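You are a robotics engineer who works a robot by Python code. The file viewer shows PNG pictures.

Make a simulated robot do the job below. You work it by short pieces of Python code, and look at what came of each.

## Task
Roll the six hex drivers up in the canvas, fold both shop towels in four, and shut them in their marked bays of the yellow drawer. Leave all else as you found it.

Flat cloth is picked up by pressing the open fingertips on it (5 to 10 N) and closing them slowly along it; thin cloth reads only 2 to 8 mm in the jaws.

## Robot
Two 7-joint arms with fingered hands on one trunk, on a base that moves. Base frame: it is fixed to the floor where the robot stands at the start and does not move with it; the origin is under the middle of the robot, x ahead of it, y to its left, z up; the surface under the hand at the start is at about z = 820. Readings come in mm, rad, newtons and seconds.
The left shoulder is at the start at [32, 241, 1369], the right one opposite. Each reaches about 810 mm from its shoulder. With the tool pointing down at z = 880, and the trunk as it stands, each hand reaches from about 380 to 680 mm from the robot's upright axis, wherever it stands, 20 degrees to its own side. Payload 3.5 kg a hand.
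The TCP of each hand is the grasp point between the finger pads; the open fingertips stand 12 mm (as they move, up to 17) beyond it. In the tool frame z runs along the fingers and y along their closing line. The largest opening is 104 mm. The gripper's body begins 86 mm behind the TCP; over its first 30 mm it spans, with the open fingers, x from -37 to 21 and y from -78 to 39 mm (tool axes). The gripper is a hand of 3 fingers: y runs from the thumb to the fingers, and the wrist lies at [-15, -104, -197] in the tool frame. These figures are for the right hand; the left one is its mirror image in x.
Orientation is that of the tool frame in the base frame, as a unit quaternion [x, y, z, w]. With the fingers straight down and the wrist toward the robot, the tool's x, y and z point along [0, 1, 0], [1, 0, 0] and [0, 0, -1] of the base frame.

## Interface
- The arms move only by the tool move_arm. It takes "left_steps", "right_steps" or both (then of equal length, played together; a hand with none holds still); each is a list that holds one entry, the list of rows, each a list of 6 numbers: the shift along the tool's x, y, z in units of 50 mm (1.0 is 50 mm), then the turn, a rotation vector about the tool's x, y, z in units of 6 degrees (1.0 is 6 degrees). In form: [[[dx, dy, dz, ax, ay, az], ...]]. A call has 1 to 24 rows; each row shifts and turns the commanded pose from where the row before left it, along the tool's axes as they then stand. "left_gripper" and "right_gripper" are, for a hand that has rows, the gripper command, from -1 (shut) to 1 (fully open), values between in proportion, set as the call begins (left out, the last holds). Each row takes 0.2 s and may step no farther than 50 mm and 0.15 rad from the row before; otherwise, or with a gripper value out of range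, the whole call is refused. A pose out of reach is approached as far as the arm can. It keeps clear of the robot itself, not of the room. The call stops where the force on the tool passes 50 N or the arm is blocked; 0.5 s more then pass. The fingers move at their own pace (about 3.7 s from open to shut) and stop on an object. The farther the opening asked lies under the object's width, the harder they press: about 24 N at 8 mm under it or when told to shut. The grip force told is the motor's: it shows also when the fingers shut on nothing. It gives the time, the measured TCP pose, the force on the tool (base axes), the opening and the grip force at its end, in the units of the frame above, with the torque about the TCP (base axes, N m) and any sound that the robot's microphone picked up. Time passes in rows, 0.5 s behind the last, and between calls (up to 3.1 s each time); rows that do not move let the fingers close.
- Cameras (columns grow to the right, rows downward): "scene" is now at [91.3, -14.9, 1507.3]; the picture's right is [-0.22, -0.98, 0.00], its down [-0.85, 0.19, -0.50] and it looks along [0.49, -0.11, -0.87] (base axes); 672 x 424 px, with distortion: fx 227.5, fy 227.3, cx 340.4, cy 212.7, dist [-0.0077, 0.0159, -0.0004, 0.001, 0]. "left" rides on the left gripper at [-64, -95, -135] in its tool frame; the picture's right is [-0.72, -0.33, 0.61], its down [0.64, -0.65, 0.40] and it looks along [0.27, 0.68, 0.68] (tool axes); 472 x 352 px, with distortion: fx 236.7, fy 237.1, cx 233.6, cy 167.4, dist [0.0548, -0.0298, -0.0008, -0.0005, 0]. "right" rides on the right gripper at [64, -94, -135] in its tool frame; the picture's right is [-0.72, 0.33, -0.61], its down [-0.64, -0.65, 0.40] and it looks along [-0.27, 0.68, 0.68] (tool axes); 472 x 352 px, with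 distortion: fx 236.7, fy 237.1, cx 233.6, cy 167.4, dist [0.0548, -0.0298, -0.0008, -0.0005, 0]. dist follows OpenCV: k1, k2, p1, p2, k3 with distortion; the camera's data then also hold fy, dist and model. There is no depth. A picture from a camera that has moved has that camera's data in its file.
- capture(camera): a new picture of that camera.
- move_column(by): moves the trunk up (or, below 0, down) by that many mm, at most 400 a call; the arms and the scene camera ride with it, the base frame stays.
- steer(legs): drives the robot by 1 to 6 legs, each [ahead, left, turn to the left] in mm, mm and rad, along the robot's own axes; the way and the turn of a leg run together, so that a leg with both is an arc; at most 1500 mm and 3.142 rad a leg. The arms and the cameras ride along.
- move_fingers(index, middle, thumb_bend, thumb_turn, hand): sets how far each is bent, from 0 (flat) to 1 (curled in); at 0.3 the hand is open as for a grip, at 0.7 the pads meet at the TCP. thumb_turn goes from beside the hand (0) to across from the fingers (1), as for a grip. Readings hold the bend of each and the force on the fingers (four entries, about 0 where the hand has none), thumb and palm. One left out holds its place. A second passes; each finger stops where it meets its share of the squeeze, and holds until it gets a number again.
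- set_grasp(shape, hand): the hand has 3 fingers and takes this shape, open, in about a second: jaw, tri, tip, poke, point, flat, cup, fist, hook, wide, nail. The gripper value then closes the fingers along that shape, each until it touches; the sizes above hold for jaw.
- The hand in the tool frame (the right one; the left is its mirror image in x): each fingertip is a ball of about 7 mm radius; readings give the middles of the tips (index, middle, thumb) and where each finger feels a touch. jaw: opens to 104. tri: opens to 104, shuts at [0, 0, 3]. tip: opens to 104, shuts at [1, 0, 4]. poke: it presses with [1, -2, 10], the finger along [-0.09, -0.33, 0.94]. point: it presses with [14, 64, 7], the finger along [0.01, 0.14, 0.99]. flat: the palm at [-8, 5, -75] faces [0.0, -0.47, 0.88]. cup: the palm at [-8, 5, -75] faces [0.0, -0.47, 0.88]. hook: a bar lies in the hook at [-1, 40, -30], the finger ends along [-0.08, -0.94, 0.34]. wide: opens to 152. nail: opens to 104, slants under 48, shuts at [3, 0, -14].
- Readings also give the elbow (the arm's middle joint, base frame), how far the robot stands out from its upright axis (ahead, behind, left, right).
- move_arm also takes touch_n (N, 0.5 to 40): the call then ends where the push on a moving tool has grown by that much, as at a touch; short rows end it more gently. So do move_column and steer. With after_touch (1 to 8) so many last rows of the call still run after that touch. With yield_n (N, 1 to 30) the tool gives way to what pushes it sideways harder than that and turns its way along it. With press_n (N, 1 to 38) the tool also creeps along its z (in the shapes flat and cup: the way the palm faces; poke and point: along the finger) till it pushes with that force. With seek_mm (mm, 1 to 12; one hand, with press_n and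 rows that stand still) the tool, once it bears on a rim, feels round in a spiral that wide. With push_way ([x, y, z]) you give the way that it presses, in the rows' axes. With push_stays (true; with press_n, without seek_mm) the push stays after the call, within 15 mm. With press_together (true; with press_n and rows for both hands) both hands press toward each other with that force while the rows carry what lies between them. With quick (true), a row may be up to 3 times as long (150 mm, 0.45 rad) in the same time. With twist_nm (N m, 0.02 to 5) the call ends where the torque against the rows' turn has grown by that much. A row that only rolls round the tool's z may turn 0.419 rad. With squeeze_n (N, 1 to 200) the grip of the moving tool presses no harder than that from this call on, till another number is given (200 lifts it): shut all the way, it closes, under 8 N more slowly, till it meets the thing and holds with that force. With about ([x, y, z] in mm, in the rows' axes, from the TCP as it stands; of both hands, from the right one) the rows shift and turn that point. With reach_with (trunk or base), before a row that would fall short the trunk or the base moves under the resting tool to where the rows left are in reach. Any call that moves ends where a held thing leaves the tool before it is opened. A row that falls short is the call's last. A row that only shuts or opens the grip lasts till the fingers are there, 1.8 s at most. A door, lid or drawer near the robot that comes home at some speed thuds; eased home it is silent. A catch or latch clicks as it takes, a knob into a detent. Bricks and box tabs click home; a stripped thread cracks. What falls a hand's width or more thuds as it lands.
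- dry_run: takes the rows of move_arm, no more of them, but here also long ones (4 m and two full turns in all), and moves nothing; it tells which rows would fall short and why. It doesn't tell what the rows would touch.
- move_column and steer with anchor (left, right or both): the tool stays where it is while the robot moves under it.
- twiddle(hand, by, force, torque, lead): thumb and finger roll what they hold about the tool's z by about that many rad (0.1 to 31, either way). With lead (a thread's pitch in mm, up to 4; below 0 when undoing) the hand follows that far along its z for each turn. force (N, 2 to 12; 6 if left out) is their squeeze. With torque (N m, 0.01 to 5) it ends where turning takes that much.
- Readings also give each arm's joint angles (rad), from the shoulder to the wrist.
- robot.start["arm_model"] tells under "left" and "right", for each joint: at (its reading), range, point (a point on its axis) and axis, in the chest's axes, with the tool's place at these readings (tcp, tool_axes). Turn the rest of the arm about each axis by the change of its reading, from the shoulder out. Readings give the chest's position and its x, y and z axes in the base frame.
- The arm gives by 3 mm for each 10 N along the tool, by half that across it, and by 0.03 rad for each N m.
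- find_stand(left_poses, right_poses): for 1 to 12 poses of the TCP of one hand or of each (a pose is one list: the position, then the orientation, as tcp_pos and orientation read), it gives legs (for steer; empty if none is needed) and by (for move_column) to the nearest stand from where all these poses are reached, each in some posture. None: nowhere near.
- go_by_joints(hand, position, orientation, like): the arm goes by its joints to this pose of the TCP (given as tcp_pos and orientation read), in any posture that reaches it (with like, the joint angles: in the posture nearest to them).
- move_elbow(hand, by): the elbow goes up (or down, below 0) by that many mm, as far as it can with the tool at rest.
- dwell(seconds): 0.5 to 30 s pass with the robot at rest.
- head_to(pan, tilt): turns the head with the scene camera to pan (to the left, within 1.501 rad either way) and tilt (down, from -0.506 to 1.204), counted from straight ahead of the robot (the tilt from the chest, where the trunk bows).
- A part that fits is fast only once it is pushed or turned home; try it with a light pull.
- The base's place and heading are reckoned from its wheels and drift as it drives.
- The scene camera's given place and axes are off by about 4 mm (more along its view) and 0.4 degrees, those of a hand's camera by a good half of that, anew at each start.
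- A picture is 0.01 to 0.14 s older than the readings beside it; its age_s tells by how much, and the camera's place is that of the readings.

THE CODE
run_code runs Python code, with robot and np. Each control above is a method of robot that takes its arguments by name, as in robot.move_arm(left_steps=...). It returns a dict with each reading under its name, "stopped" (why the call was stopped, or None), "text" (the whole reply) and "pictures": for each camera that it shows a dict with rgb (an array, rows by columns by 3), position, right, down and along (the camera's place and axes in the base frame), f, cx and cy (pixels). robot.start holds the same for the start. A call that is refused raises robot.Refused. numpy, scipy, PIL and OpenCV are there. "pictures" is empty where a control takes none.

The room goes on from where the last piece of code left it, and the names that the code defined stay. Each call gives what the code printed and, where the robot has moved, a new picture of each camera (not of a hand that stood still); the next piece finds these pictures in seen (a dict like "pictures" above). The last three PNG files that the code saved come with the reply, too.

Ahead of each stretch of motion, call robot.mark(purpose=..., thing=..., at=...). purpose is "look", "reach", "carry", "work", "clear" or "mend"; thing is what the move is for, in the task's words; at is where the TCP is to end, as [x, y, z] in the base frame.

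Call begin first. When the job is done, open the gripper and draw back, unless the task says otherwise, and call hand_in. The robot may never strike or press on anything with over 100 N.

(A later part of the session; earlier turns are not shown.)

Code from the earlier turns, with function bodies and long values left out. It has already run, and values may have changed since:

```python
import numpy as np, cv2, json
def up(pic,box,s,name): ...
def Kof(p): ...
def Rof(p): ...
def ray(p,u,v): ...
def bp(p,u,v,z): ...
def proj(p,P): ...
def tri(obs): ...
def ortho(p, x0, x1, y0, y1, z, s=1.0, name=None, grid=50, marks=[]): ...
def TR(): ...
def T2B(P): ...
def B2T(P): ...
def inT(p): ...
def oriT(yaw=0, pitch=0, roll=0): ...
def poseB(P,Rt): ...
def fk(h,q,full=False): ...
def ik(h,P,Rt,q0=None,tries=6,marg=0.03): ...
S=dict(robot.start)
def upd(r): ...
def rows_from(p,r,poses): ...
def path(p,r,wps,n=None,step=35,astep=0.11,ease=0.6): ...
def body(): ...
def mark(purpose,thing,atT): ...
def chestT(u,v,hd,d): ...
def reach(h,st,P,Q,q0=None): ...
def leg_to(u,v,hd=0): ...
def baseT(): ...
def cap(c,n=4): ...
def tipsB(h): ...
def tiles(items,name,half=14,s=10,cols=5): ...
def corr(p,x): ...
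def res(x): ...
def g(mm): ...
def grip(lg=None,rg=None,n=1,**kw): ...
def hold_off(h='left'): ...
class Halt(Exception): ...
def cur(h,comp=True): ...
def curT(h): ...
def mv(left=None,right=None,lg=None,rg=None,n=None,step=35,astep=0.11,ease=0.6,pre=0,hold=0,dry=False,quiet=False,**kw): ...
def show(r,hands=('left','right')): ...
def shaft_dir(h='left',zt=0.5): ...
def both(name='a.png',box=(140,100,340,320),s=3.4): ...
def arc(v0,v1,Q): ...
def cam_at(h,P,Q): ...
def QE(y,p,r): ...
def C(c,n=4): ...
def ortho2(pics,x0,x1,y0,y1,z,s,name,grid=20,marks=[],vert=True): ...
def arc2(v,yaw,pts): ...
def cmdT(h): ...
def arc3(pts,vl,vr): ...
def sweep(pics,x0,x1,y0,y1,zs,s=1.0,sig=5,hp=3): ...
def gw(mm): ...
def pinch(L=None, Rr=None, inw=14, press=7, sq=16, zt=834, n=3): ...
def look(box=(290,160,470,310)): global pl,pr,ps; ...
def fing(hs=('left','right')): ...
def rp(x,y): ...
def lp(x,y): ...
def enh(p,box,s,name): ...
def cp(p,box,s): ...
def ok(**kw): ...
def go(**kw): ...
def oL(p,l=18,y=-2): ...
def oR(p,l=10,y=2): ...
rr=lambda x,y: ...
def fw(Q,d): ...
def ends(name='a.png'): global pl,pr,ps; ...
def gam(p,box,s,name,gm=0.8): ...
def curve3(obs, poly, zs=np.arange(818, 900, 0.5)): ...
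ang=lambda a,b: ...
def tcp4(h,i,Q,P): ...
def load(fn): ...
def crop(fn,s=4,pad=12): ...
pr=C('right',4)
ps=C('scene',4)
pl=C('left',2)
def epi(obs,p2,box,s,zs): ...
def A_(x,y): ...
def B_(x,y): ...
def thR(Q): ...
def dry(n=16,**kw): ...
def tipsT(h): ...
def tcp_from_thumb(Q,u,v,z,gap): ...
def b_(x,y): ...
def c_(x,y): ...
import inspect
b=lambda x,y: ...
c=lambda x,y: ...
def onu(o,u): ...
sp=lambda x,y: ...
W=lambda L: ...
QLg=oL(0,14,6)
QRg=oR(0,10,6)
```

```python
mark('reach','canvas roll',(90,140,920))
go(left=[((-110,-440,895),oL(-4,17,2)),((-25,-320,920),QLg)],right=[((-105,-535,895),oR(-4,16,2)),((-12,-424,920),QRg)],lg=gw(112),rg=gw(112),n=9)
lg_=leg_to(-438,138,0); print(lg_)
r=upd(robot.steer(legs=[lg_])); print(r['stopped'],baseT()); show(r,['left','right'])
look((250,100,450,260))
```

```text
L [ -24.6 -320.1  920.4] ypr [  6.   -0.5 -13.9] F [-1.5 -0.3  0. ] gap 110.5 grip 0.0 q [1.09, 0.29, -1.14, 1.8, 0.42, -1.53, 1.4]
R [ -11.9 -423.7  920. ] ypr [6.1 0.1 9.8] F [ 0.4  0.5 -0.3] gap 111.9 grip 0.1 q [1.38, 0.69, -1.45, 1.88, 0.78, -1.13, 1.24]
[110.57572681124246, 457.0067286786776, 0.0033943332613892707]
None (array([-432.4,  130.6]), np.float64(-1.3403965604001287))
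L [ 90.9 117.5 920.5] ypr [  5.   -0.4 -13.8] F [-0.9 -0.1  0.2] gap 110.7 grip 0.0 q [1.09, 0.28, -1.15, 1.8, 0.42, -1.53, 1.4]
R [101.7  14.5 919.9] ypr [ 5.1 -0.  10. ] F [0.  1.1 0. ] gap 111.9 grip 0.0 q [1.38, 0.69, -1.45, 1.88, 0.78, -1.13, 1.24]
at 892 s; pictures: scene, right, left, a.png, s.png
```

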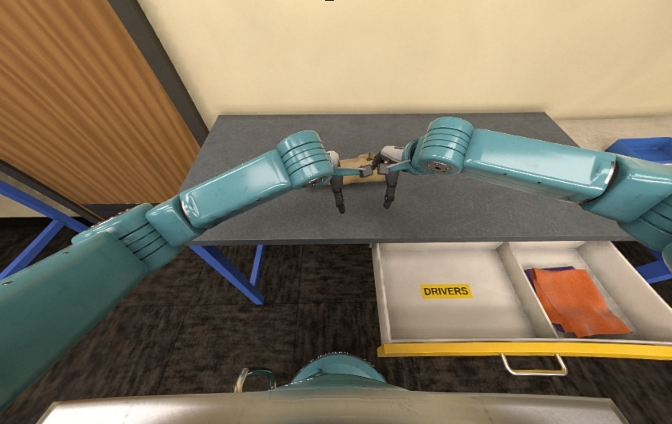

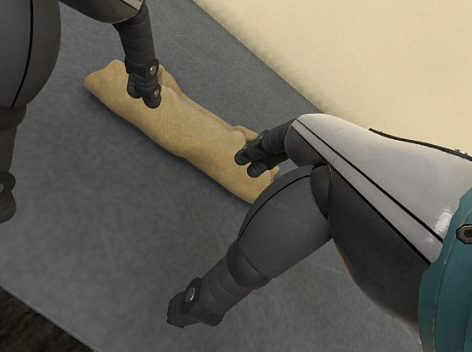

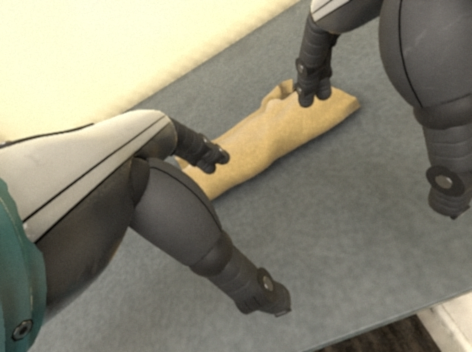

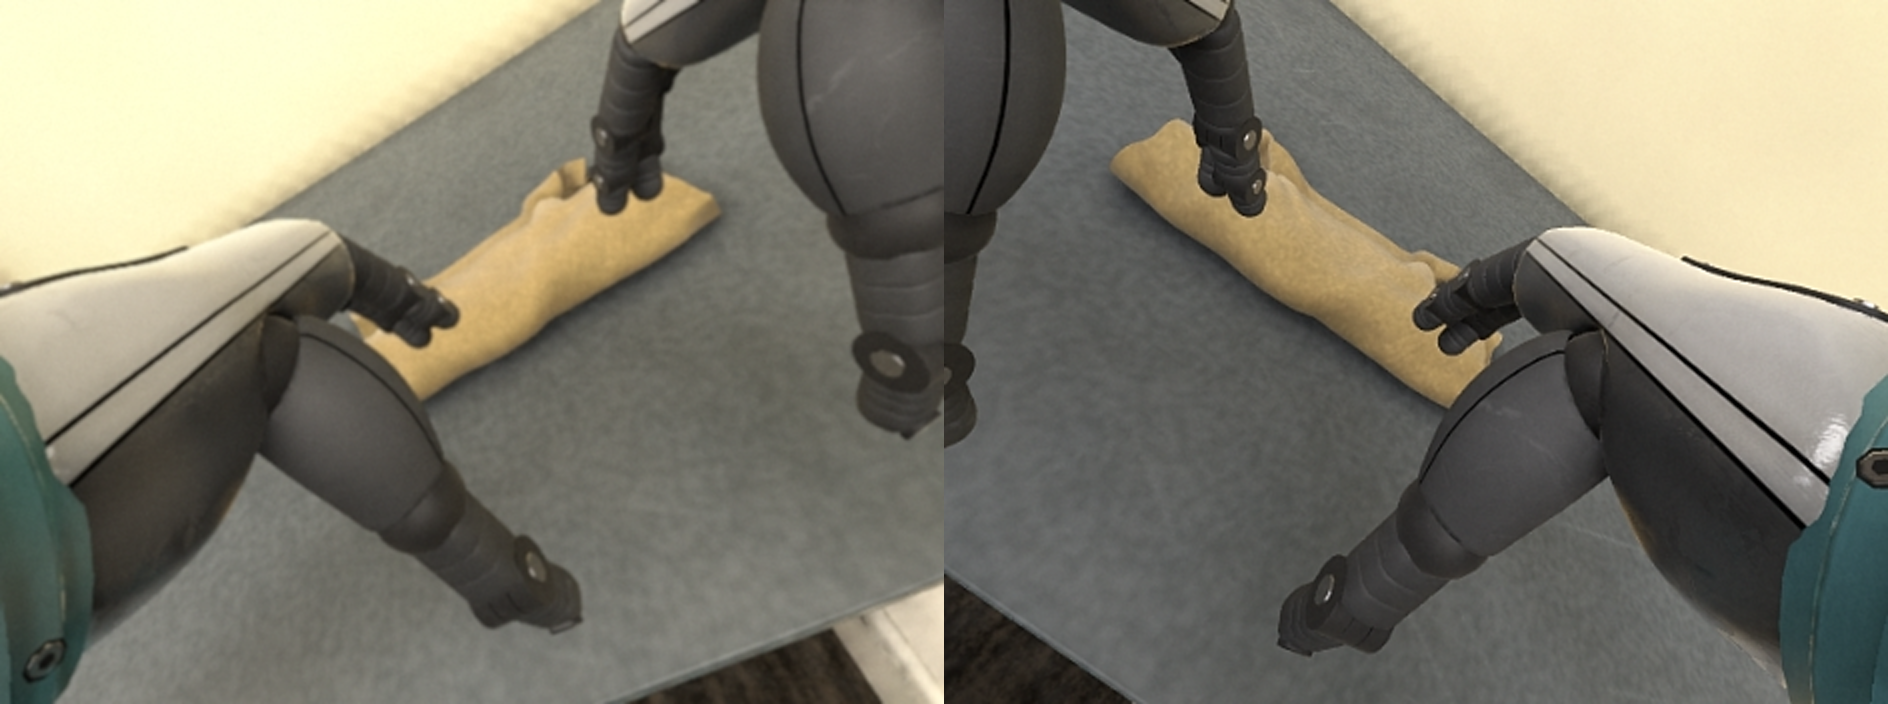

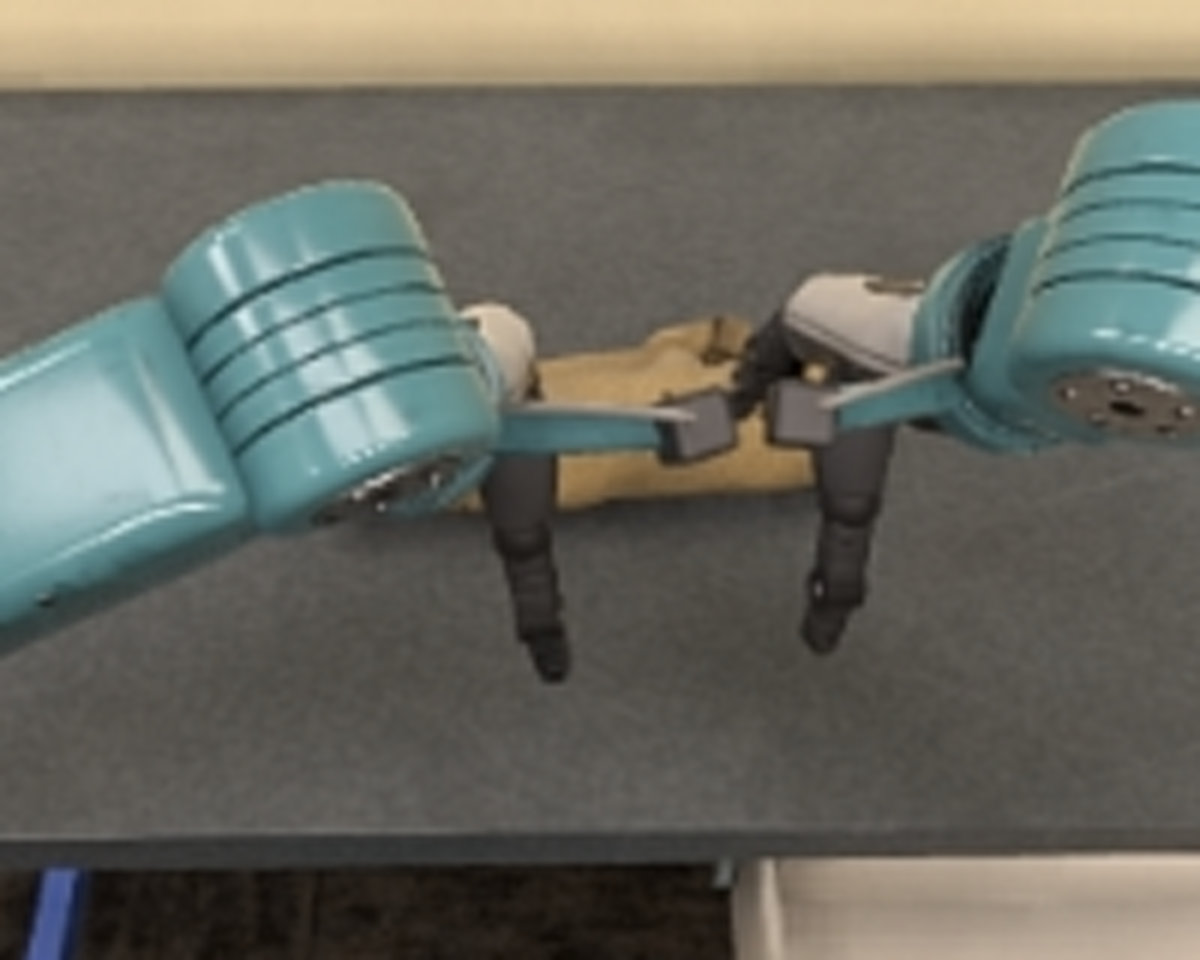

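```python
ortho2([pl,pr],130,370,-100,280,838,2.6,'o.png')
gam(pl,(160,60,380,220),5,'b.png',1.6)
gam(pr,(70,45,290,215),5,'c.png',1.3)
sp=lambda x,y:(ps,250+x/6,100+y/6)
print('edge',bp(*sp(100,836),820.5).round(),bp(*sp(1100,829),820.5).round())
```

```text
edge [  8. 306. 820.] [   2. -127.  820.]
at 892 s; pictures: o.png, b.png, c.png
```

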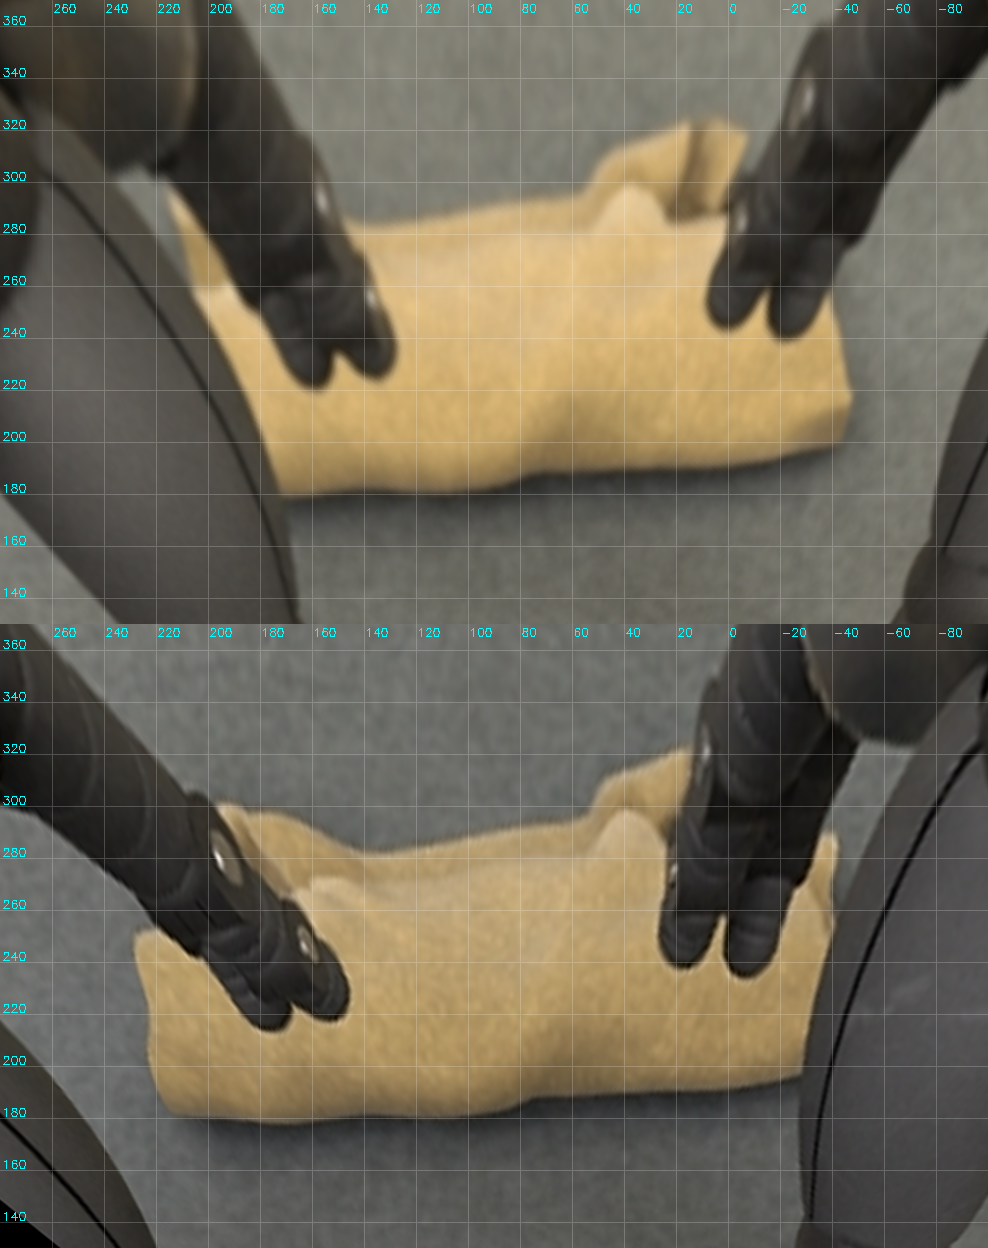

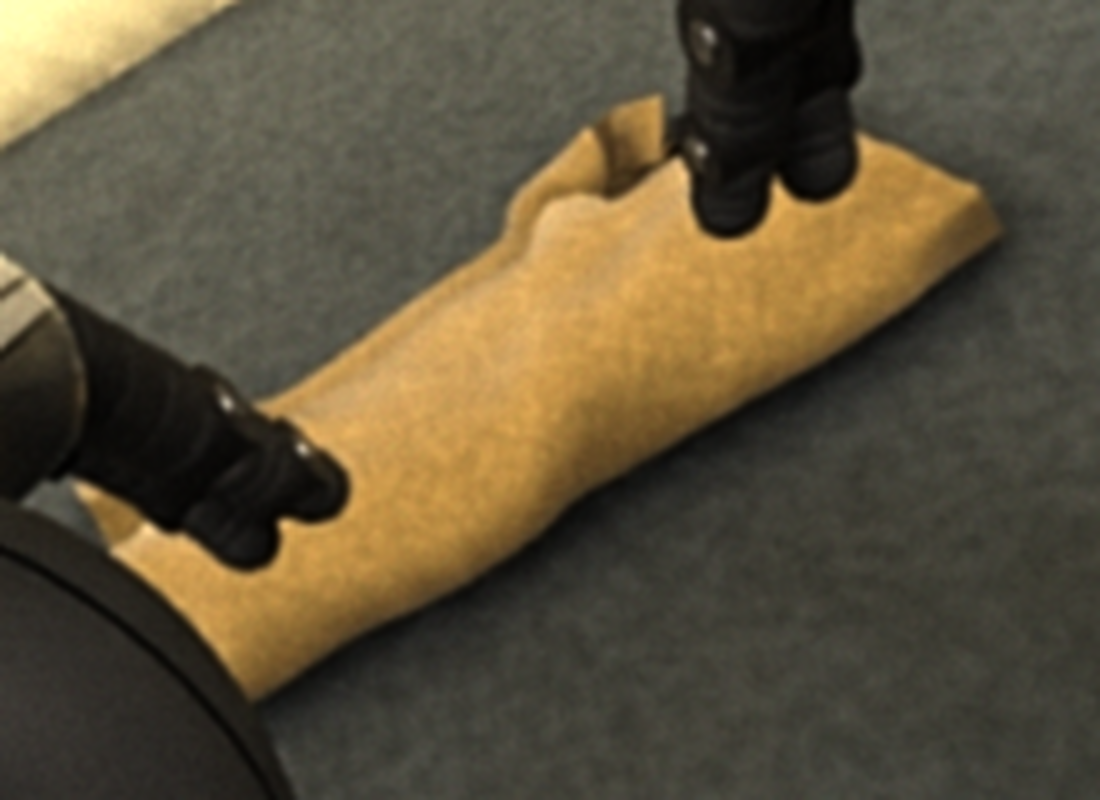

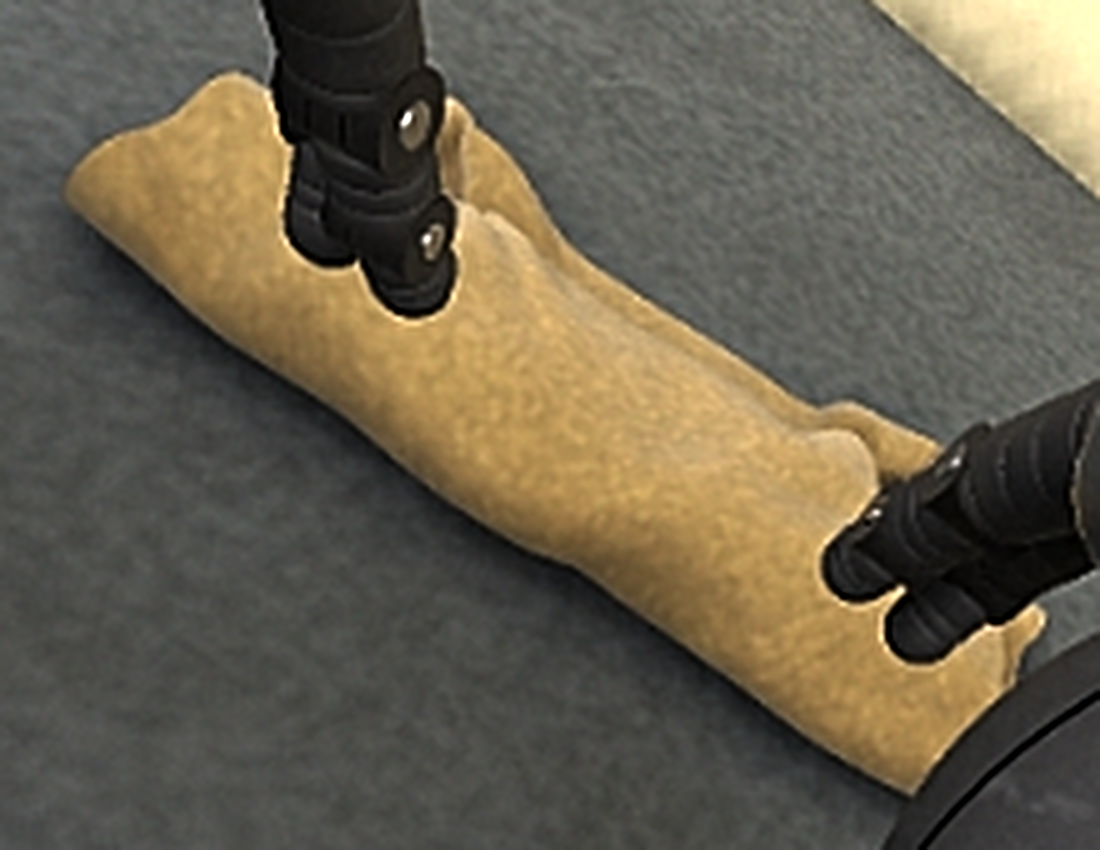

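```python
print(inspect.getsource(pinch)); print(S['left_fingertips'],S['right_fingertips'])
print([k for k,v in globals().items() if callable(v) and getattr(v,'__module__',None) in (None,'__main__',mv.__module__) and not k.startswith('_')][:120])
# plane-sweep stereo
zs=np.arange(815,875,2.0); s=1.5
def og(p,z):
    im=np.array(ortho(p,150,340,-60,250,z,s,None,grid=0)).astype(np.float32); g=im.mean(2)
    g=cv2.GaussianBlur(g,(0,0),1.2); g=g-cv2.GaussianBlur(g,(0,0),5); return g,(im.mean(2)>95)
best=None;C_=[]
for z in zs:
    a,ma=og(pl,z); b_,mb=og(pr,z); G=lambda x:cv2.GaussianBlur(x,(0,0),9)
    m=cv2.erode((ma&mb).astype(np.uint8),np.ones((13,13))).astype(np.float32)
    C_.append(G(a*b_*m)/np.sqrt(G(a*a*m)*G(b_*b_*m)+1e-6))
C_=np.array(C_); Z=zs[C_.argmax(0)]; Q_=C_.max(0)
for u in range(300,175,-10):
    print(u,' '.join(('%3d'%(Z[int((340-u)*s),int((250-v)*s)]-820) if Q_[int((340-u)*s),int((250-v)*s)]>0.4 else '  .') for v in range(200,-30,-10)))
print('   ',' '.join('%3d'%v for v in range(200,-30,-10)))
```

```text
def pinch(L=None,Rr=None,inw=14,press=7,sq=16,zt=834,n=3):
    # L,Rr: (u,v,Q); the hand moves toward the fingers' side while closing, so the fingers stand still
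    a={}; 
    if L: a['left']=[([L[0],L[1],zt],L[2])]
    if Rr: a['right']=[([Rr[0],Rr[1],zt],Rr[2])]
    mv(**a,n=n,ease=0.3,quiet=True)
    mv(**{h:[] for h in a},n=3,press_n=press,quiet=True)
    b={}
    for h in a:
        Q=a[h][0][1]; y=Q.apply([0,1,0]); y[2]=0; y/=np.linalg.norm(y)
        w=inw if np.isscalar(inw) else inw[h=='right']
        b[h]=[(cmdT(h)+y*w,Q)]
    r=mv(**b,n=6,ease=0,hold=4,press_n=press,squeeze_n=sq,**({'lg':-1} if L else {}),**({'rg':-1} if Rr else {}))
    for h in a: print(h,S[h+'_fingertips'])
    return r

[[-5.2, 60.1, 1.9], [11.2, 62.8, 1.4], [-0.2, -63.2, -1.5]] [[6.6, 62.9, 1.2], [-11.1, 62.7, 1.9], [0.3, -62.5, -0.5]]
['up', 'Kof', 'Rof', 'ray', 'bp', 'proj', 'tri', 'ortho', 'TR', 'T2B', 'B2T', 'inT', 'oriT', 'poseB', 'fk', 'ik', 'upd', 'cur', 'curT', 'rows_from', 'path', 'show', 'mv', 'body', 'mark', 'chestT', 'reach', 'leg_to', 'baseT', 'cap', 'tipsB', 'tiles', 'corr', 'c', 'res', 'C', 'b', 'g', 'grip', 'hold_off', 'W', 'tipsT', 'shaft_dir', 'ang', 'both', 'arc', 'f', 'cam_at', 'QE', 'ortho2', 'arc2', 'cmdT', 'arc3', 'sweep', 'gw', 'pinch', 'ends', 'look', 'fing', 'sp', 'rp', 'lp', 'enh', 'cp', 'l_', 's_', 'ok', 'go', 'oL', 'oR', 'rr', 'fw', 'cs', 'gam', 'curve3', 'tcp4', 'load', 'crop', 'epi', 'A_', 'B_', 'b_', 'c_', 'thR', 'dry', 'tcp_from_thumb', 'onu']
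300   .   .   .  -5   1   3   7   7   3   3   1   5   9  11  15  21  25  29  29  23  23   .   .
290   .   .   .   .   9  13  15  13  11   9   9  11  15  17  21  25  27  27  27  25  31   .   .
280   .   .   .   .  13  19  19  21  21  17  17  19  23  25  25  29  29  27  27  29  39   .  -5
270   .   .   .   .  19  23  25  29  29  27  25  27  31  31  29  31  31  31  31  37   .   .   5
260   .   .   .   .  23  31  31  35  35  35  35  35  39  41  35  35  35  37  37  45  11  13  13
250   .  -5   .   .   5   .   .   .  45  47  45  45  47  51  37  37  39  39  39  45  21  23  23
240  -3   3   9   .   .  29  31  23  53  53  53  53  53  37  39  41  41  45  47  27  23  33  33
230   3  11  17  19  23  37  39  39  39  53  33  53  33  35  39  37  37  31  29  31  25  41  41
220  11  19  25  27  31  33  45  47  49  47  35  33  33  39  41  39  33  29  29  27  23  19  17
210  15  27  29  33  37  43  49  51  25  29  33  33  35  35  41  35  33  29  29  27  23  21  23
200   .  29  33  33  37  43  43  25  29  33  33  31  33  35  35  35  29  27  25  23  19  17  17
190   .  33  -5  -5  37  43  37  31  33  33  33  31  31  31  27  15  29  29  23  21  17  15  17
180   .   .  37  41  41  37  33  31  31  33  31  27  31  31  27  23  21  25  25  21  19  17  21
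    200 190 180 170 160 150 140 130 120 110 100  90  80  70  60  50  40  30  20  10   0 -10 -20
at 892 s; pictures: none, as the robot has not moved
```

```python
QLg=oL(0,14,5); QRg=oR(0,11,5)
PL=np.array([225,140,838.]); PR=np.array([239,37,838.])
mark('reach','canvas roll',PL)
go(left=[(PL+[-30,-5,62],QLg),(PL+[0,0,24],QLg)],right=[(PR+[-30,-5,62],QRg),(PR+[0,0,24],QRg)],lg=gw(124),rg=gw(124),n=8)
print(tipsT('left'),tipsT('right'))
look((250,100,450,260))
```

```text
L [225.5 140.7 862.2] ypr [  4.9  -0.2 -14.3] F [-1.4  0.2  1.1] gap 118.4 grip 0.2 q [1.17, 0.13, -1.11, 1.06, 0.52, -1.04, 1.08]
R [238.8  38.2 862.5] ypr [ 5.1  0.1 10.9] F [ 0.3  1.2 -0.3] gap 123.5 grip 0.0 q [1.36, 0.29, -1.44, 0.99, 0.98, -0.81, 0.79]
[[292.0, 141.0, 863.0], [293.0, 158.0, 862.0], [157.0, 135.0, 866.0]] [[306.0, 50.0, 866.0], [309.0, 33.0, 862.0], [170.0, 32.0, 866.0]]
at 894 s; pictures: scene, right, left, a.png, s.png
```

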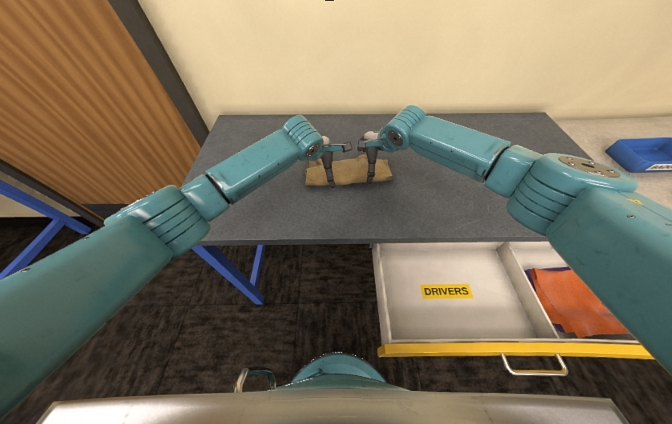

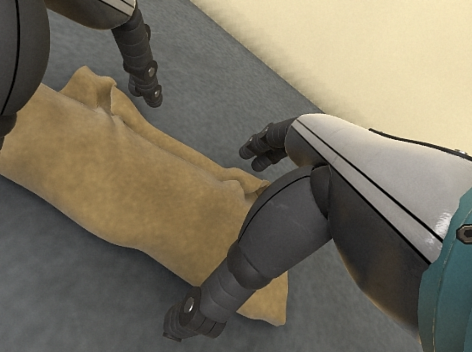

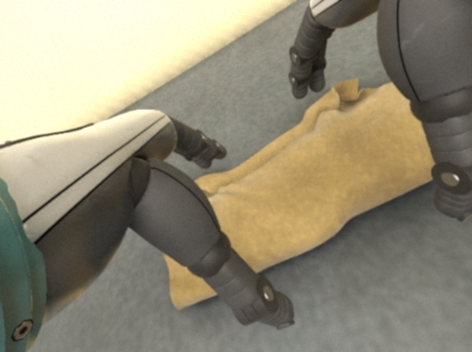

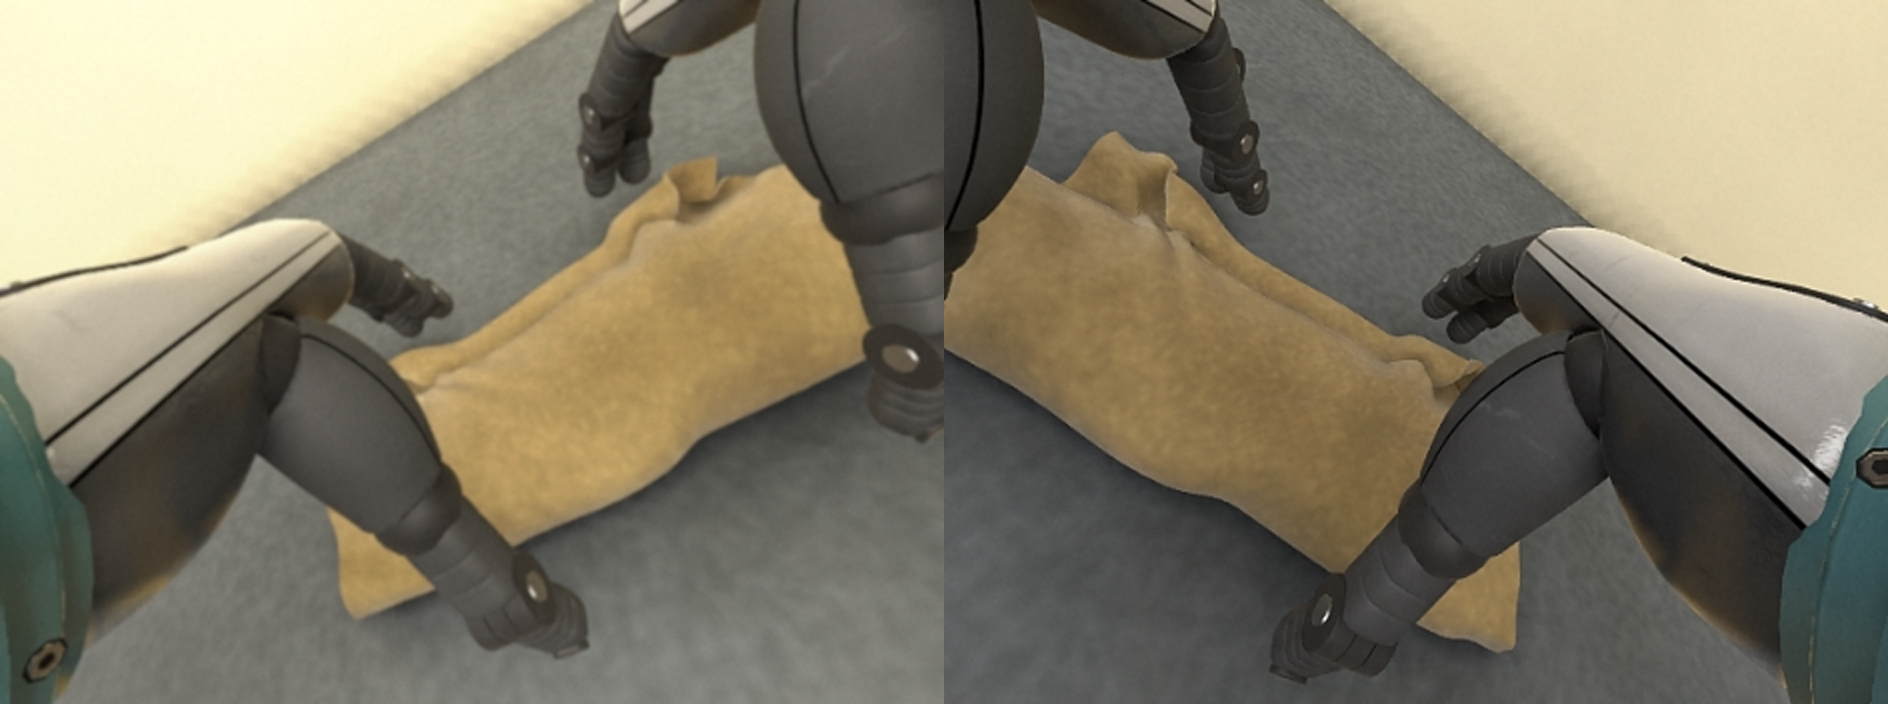

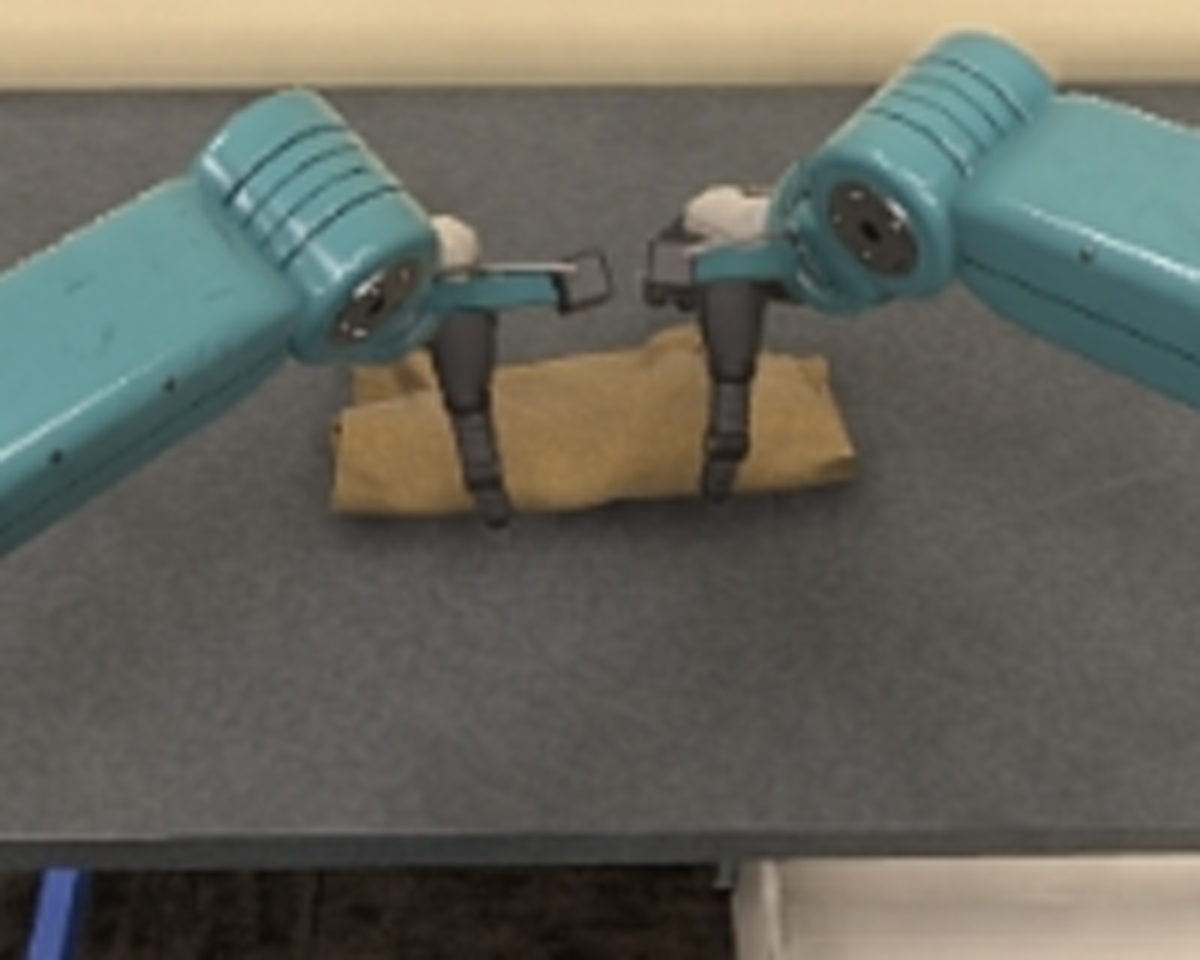

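```python
zs=np.arange(815,875,1.5); s=1.5
def sweepZ(pa,pb):
    C_=[]
    for z in zs:
        a,ma=og(pa,z); b_,mb=og(pb,z); G=lambda x:cv2.GaussianBlur(x,(0,0),7)
        m=cv2.erode((ma&mb).astype(np.uint8),np.ones((9,9))).astype(np.float32)
        C_.append(G(a*b_*m)/np.sqrt(G(a*a*m)*G(b_*b_*m)+1e-3))
    C_=np.array(C_); return zs[C_.argmax(0)],C_.max(0)
def og(p,z):
    im=np.array(ortho(p,150,340,-60,250,z,s,None,grid=0)).astype(np.float32); g=im.mean(2)
    g=cv2.GaussianBlur(g,(0,0),0.9); g=g-cv2.GaussianBlur(g,(0,0),3.5); return g,(im[...,0]-im[...,2]>30)
Z,Q_=sweepZ(pl,pr)
for u in range(310,175,-8):
    print(u,' '.join(('%3d'%(Z[int((340-u)*s),int((250-v)*s)]-820) if Q_[int((340-u)*s),int((250-v)*s)]>0.35 else '  .') for v in range(200,-30,-10)))
print('   ',' '.join('%3d'%v for v in range(200,-30,-10)))
ortho2([pl,pr],150,350,-70,260,838,3,'o.png')
```

```text
310   0   4  13  11   .   .   1   0   1   4   7   8  10  10   8  10  26  20  16  14  14   .   .
302   .   7  20  20  17  13  10   4   4   7  16   8  10  11   8  10  28  22  16  14  14   .   .
294   .  19  28  32  29  17  14  19   5  23  25  26  29  31  11  11  13  22  16  14   .   .   .
286   .  14  34  35  40  22  17  29  31  32  34  38  40  40  16  14  20  20  17  14   .   .   .
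278   .  14  34  17  41  26  41  31  40  40  43  46  43  43  20  20  25  22  20  20   .   .   .
270   .   .  17  19   .  29  47  34  49  49  52  53  49  31  28   .  28  26  26  26   .   .   .
262   .   .  22  23  26  31  35  35  50  53  38  53  29  37  34   .  31  29  41  37  -5   .   .
254   .   .  28  31  31  31  37  41  44  44  46  47  31  29  35  34  31  49  47   .  -5   .   .
246   .   .  -2  35  37  34  37  38  47  50  53  53  28  29  32  34  31  53  53   .   .   .   .
238   .   .   4   .   .   .  38  35  37  53  53   .  28  29  34  34  31  34  38  -5  -5   .   .
230   .   .   .  37  37   .  37  35  38   .  32   .  29  31  34  34  32  34  31   .   .   .   .
222   .   .   .  37  40   .  38  35  32   .  31  31  31  32  35  34  32  31  31  31   .   .   .
214   .   .   .   .   .   .  34  35  34  32  29  31  32   .  32  31  28  31   .   .   .   .   .
206   .   .   .   .   .   .  34  35   .  31  -5  29  31  28  14  29  25  22  23   .   .   .   .
198   .   .   .   .  -5  29  31  28  28  29  -3  25  25   .  14  14  25  26  26   .   .   .   .
190   .   .   .   .  -5  29  28  25  26  28  -3  26  26  20  20  14  25  28  29   .   .   .   .
182   .   .   .   .   .  29  28  25  26  28  25  28  29   .  41  31   .   .   .   .   .   .   .
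    200 190 180 170 160 150 140 130 120 110 100  90  80  70  60  50  40  30  20  10   0 -10 -20
at 894 s; pictures: o.png
```

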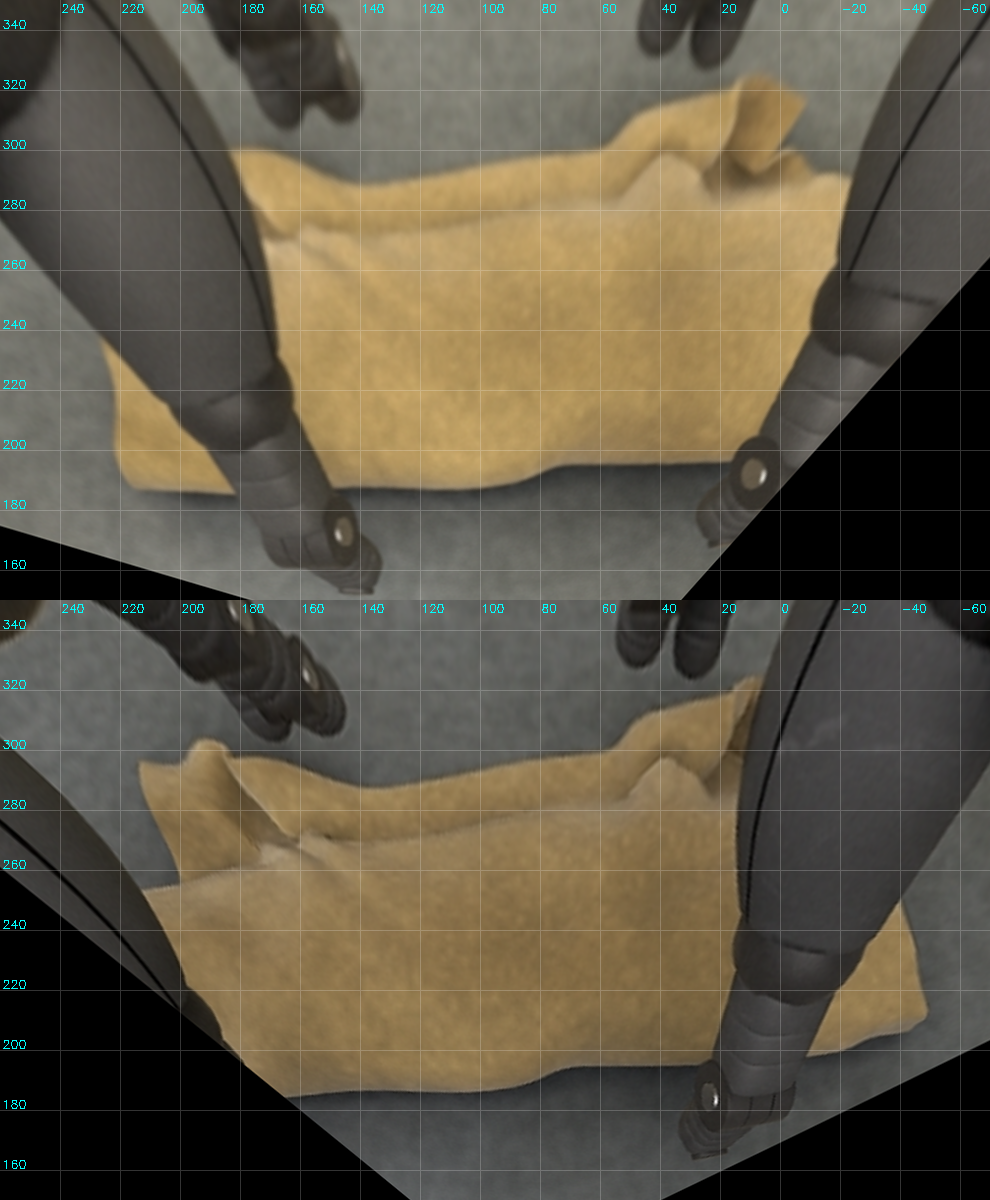

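```python
QLg=oL(-2,14,5); QRg=oR(-2,11,5)
PL=np.array([226,139,835.5]); PR=np.array([239,37,835.5])
mark('reach','canvas roll',PL)
r=go(left=[(PL,QLg)],right=[(PR,QRg)],n=4,lg=gw(112),rg=gw(112))
F0={h:np.array(S[h+'_force']) if h+'_force' in S else None for h in ('left','right')}
r=grip(gw(20),gw(20),n=10,squeeze_n=10)
print(tipsT('left'),tipsT('right'))
look((250,100,450,260))
```

```text
L [225.8 138.5 835.1] ypr [  4.9  -1.6 -13.9] F [-0.8  0.7 -0.1] gap 109.8 grip 0.1 q [1.13, 0.11, -1.13, 1.01, 0.46, -0.97, 1.1]
R [239.6  37.4 834.7] ypr [ 5.  -2.2 11. ] F [0.6 1.3 0.4] gap 112.3 grip 0.0 q [1.31, 0.28, -1.44, 0.96, 0.91, -0.72, 0.82]
L [225.7 138.8 835.6] ypr [  4.9  -1.7 -13.9] F [-1.3  1.2  1.4] gap 28.3 grip 10.0 q [1.13, 0.11, -1.13, 1.01, 0.45, -0.97, 1.1]
R [239.9  37.1 835.7] ypr [ 4.9 -2.1 11. ] F [2.1 1.  1.7] gap 19.5 grip 0.8 q [1.31, 0.28, -1.44, 0.96, 0.91, -0.72, 0.83]
[[243.0, 134.0, 834.0], [240.0, 150.0, 831.0], [200.0, 136.0, 832.0]] [[254.0, 47.0, 832.0], [257.0, 29.0, 830.0], [216.0, 36.0, 831.0]]
at 901 s; pictures: scene, right, left, a.png, s.png
```

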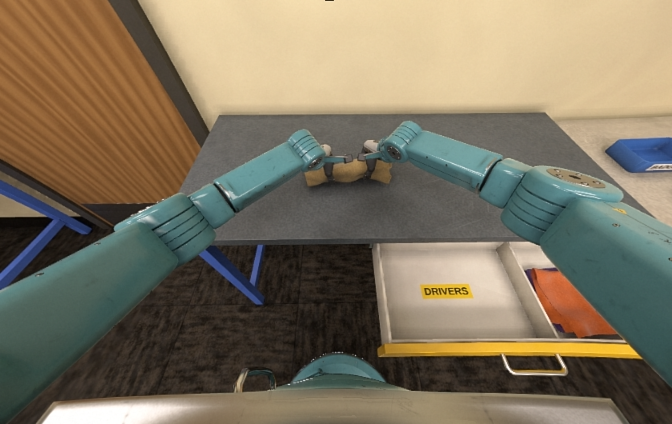

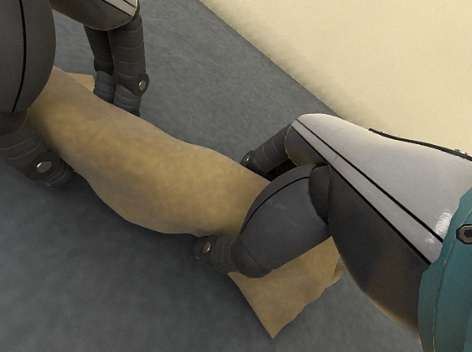

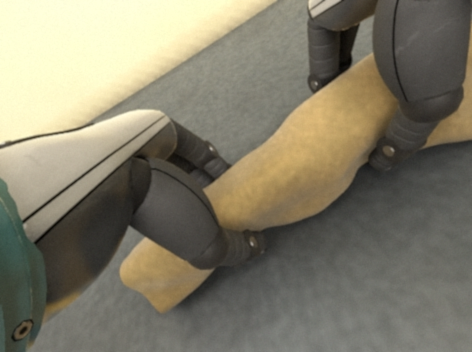

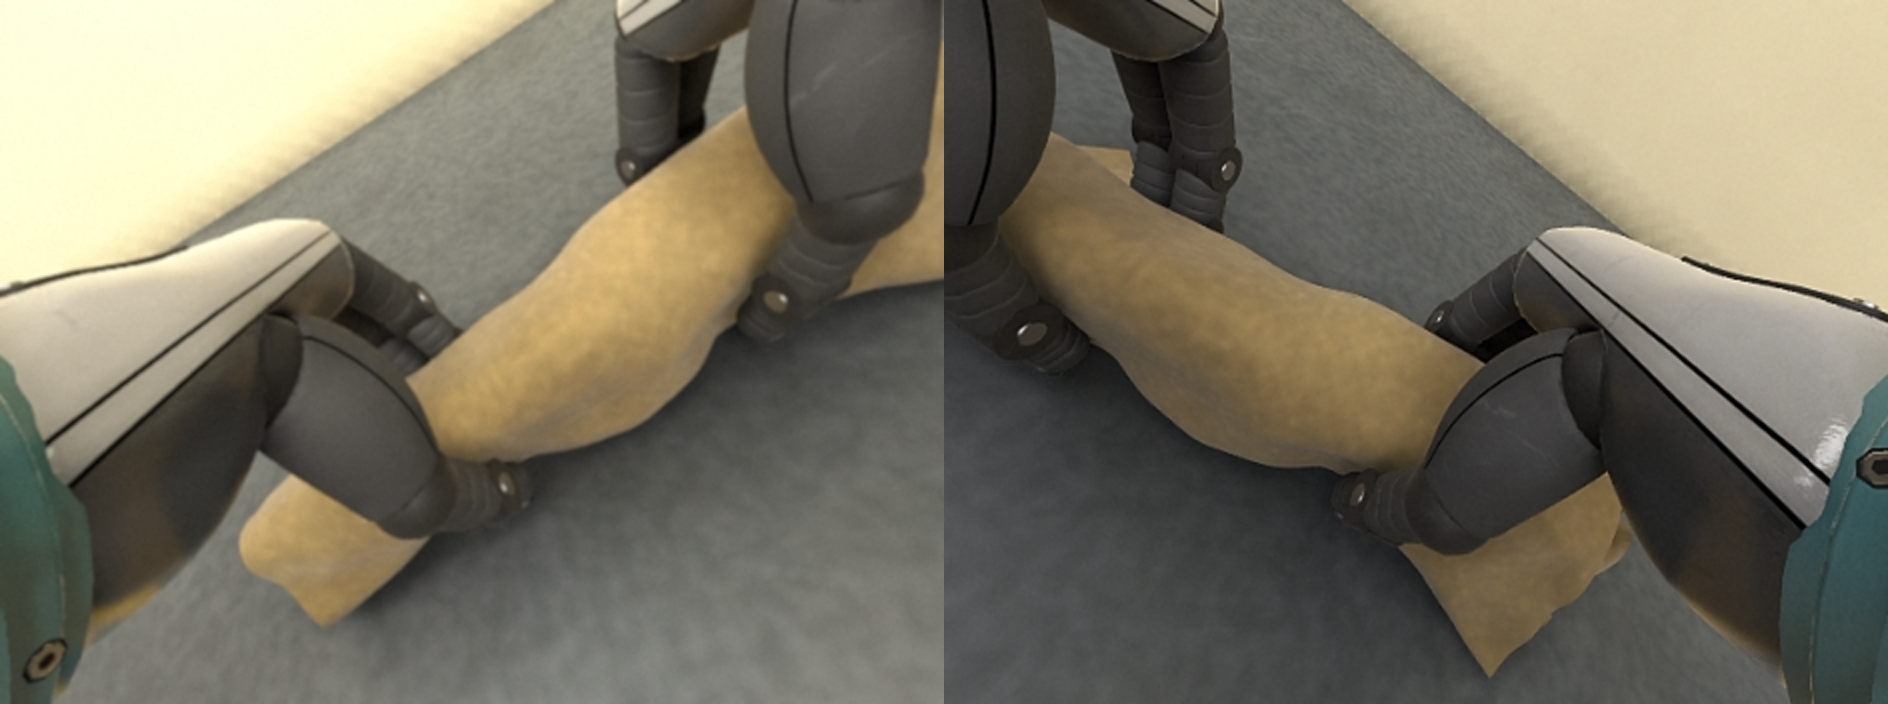

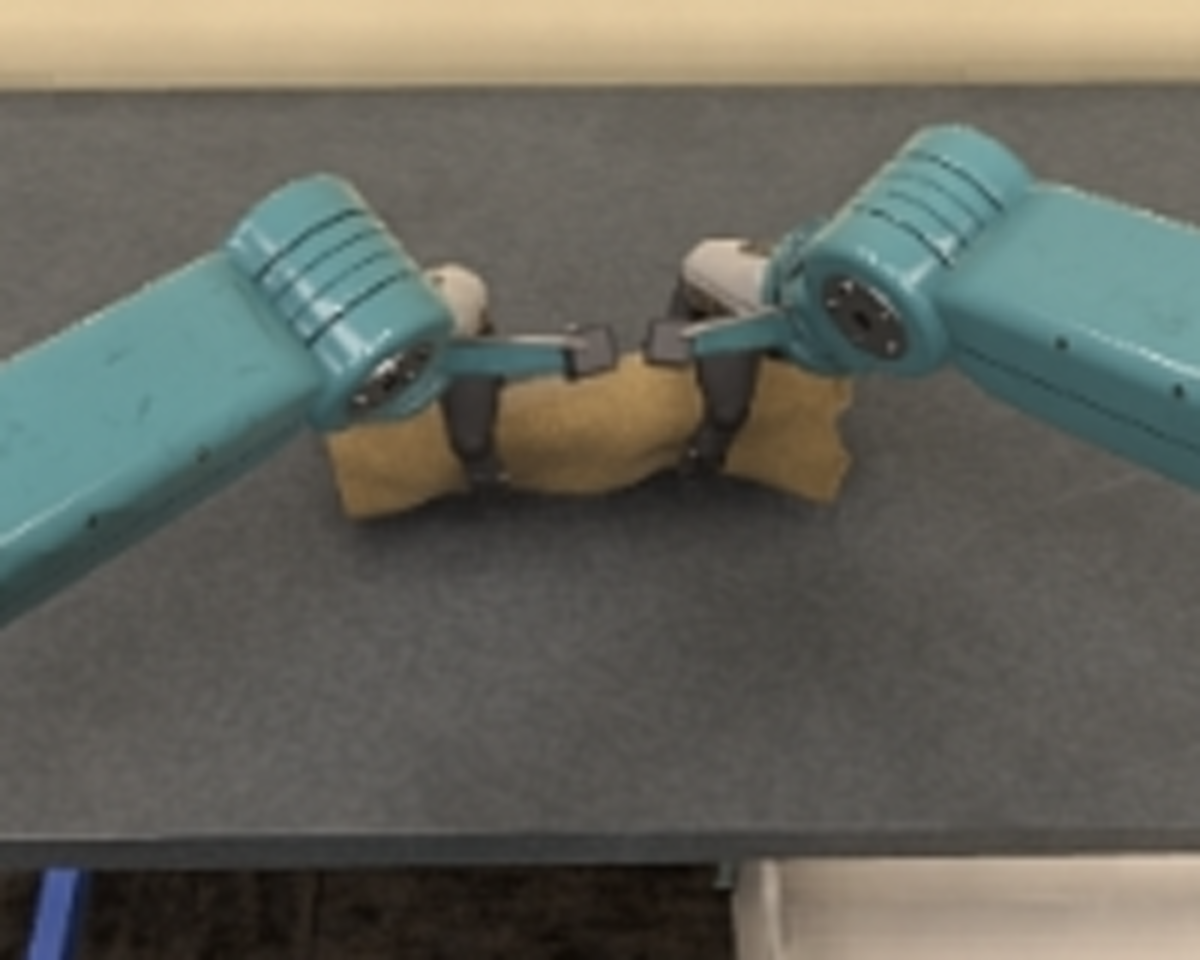

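```python
r=grip(None,-1,n=4,squeeze_n=10)
print(tipsT('right'))
mark('carry','canvas roll',(226,139,856))
r=mv(left=[(PL+[0,0,20],QLg)],right=[(PR+[0,0,20],QRg)],n=5,hold=2)
print(tipsT('left'),tipsT('right'))
look((250,100,450,260))
```

```text
R [239.9  37.  835.5] ypr [ 4.7 -2.1 11. ] F [2.  0.7 1.3] gap 18.7 grip 9.8 q [1.31, 0.28, -1.44, 0.96, 0.91, -0.72, 0.83]
[[254.0, 47.0, 832.0], [254.0, 28.0, 831.0], [216.0, 36.0, 831.0]]
L [225.8 138.6 854.1] ypr [  4.9  -2.1 -13.8] F [-1.   1.3 -0.9] gap 27.9 grip 10.4 q [1.15, 0.13, -1.11, 1.07, 0.46, -1.02, 1.11]
R [239.   36.8 854.1] ypr [ 5.2 -2.2 11. ] F [ 1.8  0.8 -2. ] gap 18.5 grip 10.0 q [1.33, 0.31, -1.43, 1.02, 0.91, -0.77, 0.84]
[[243.0, 134.0, 853.0], [240.0, 149.0, 849.0], [200.0, 136.0, 850.0]] [[253.0, 47.0, 850.0], [254.0, 28.0, 849.0], [215.0, 35.0, 850.0]]
at 903 s; pictures: scene, right, left, a.png, s.png
```

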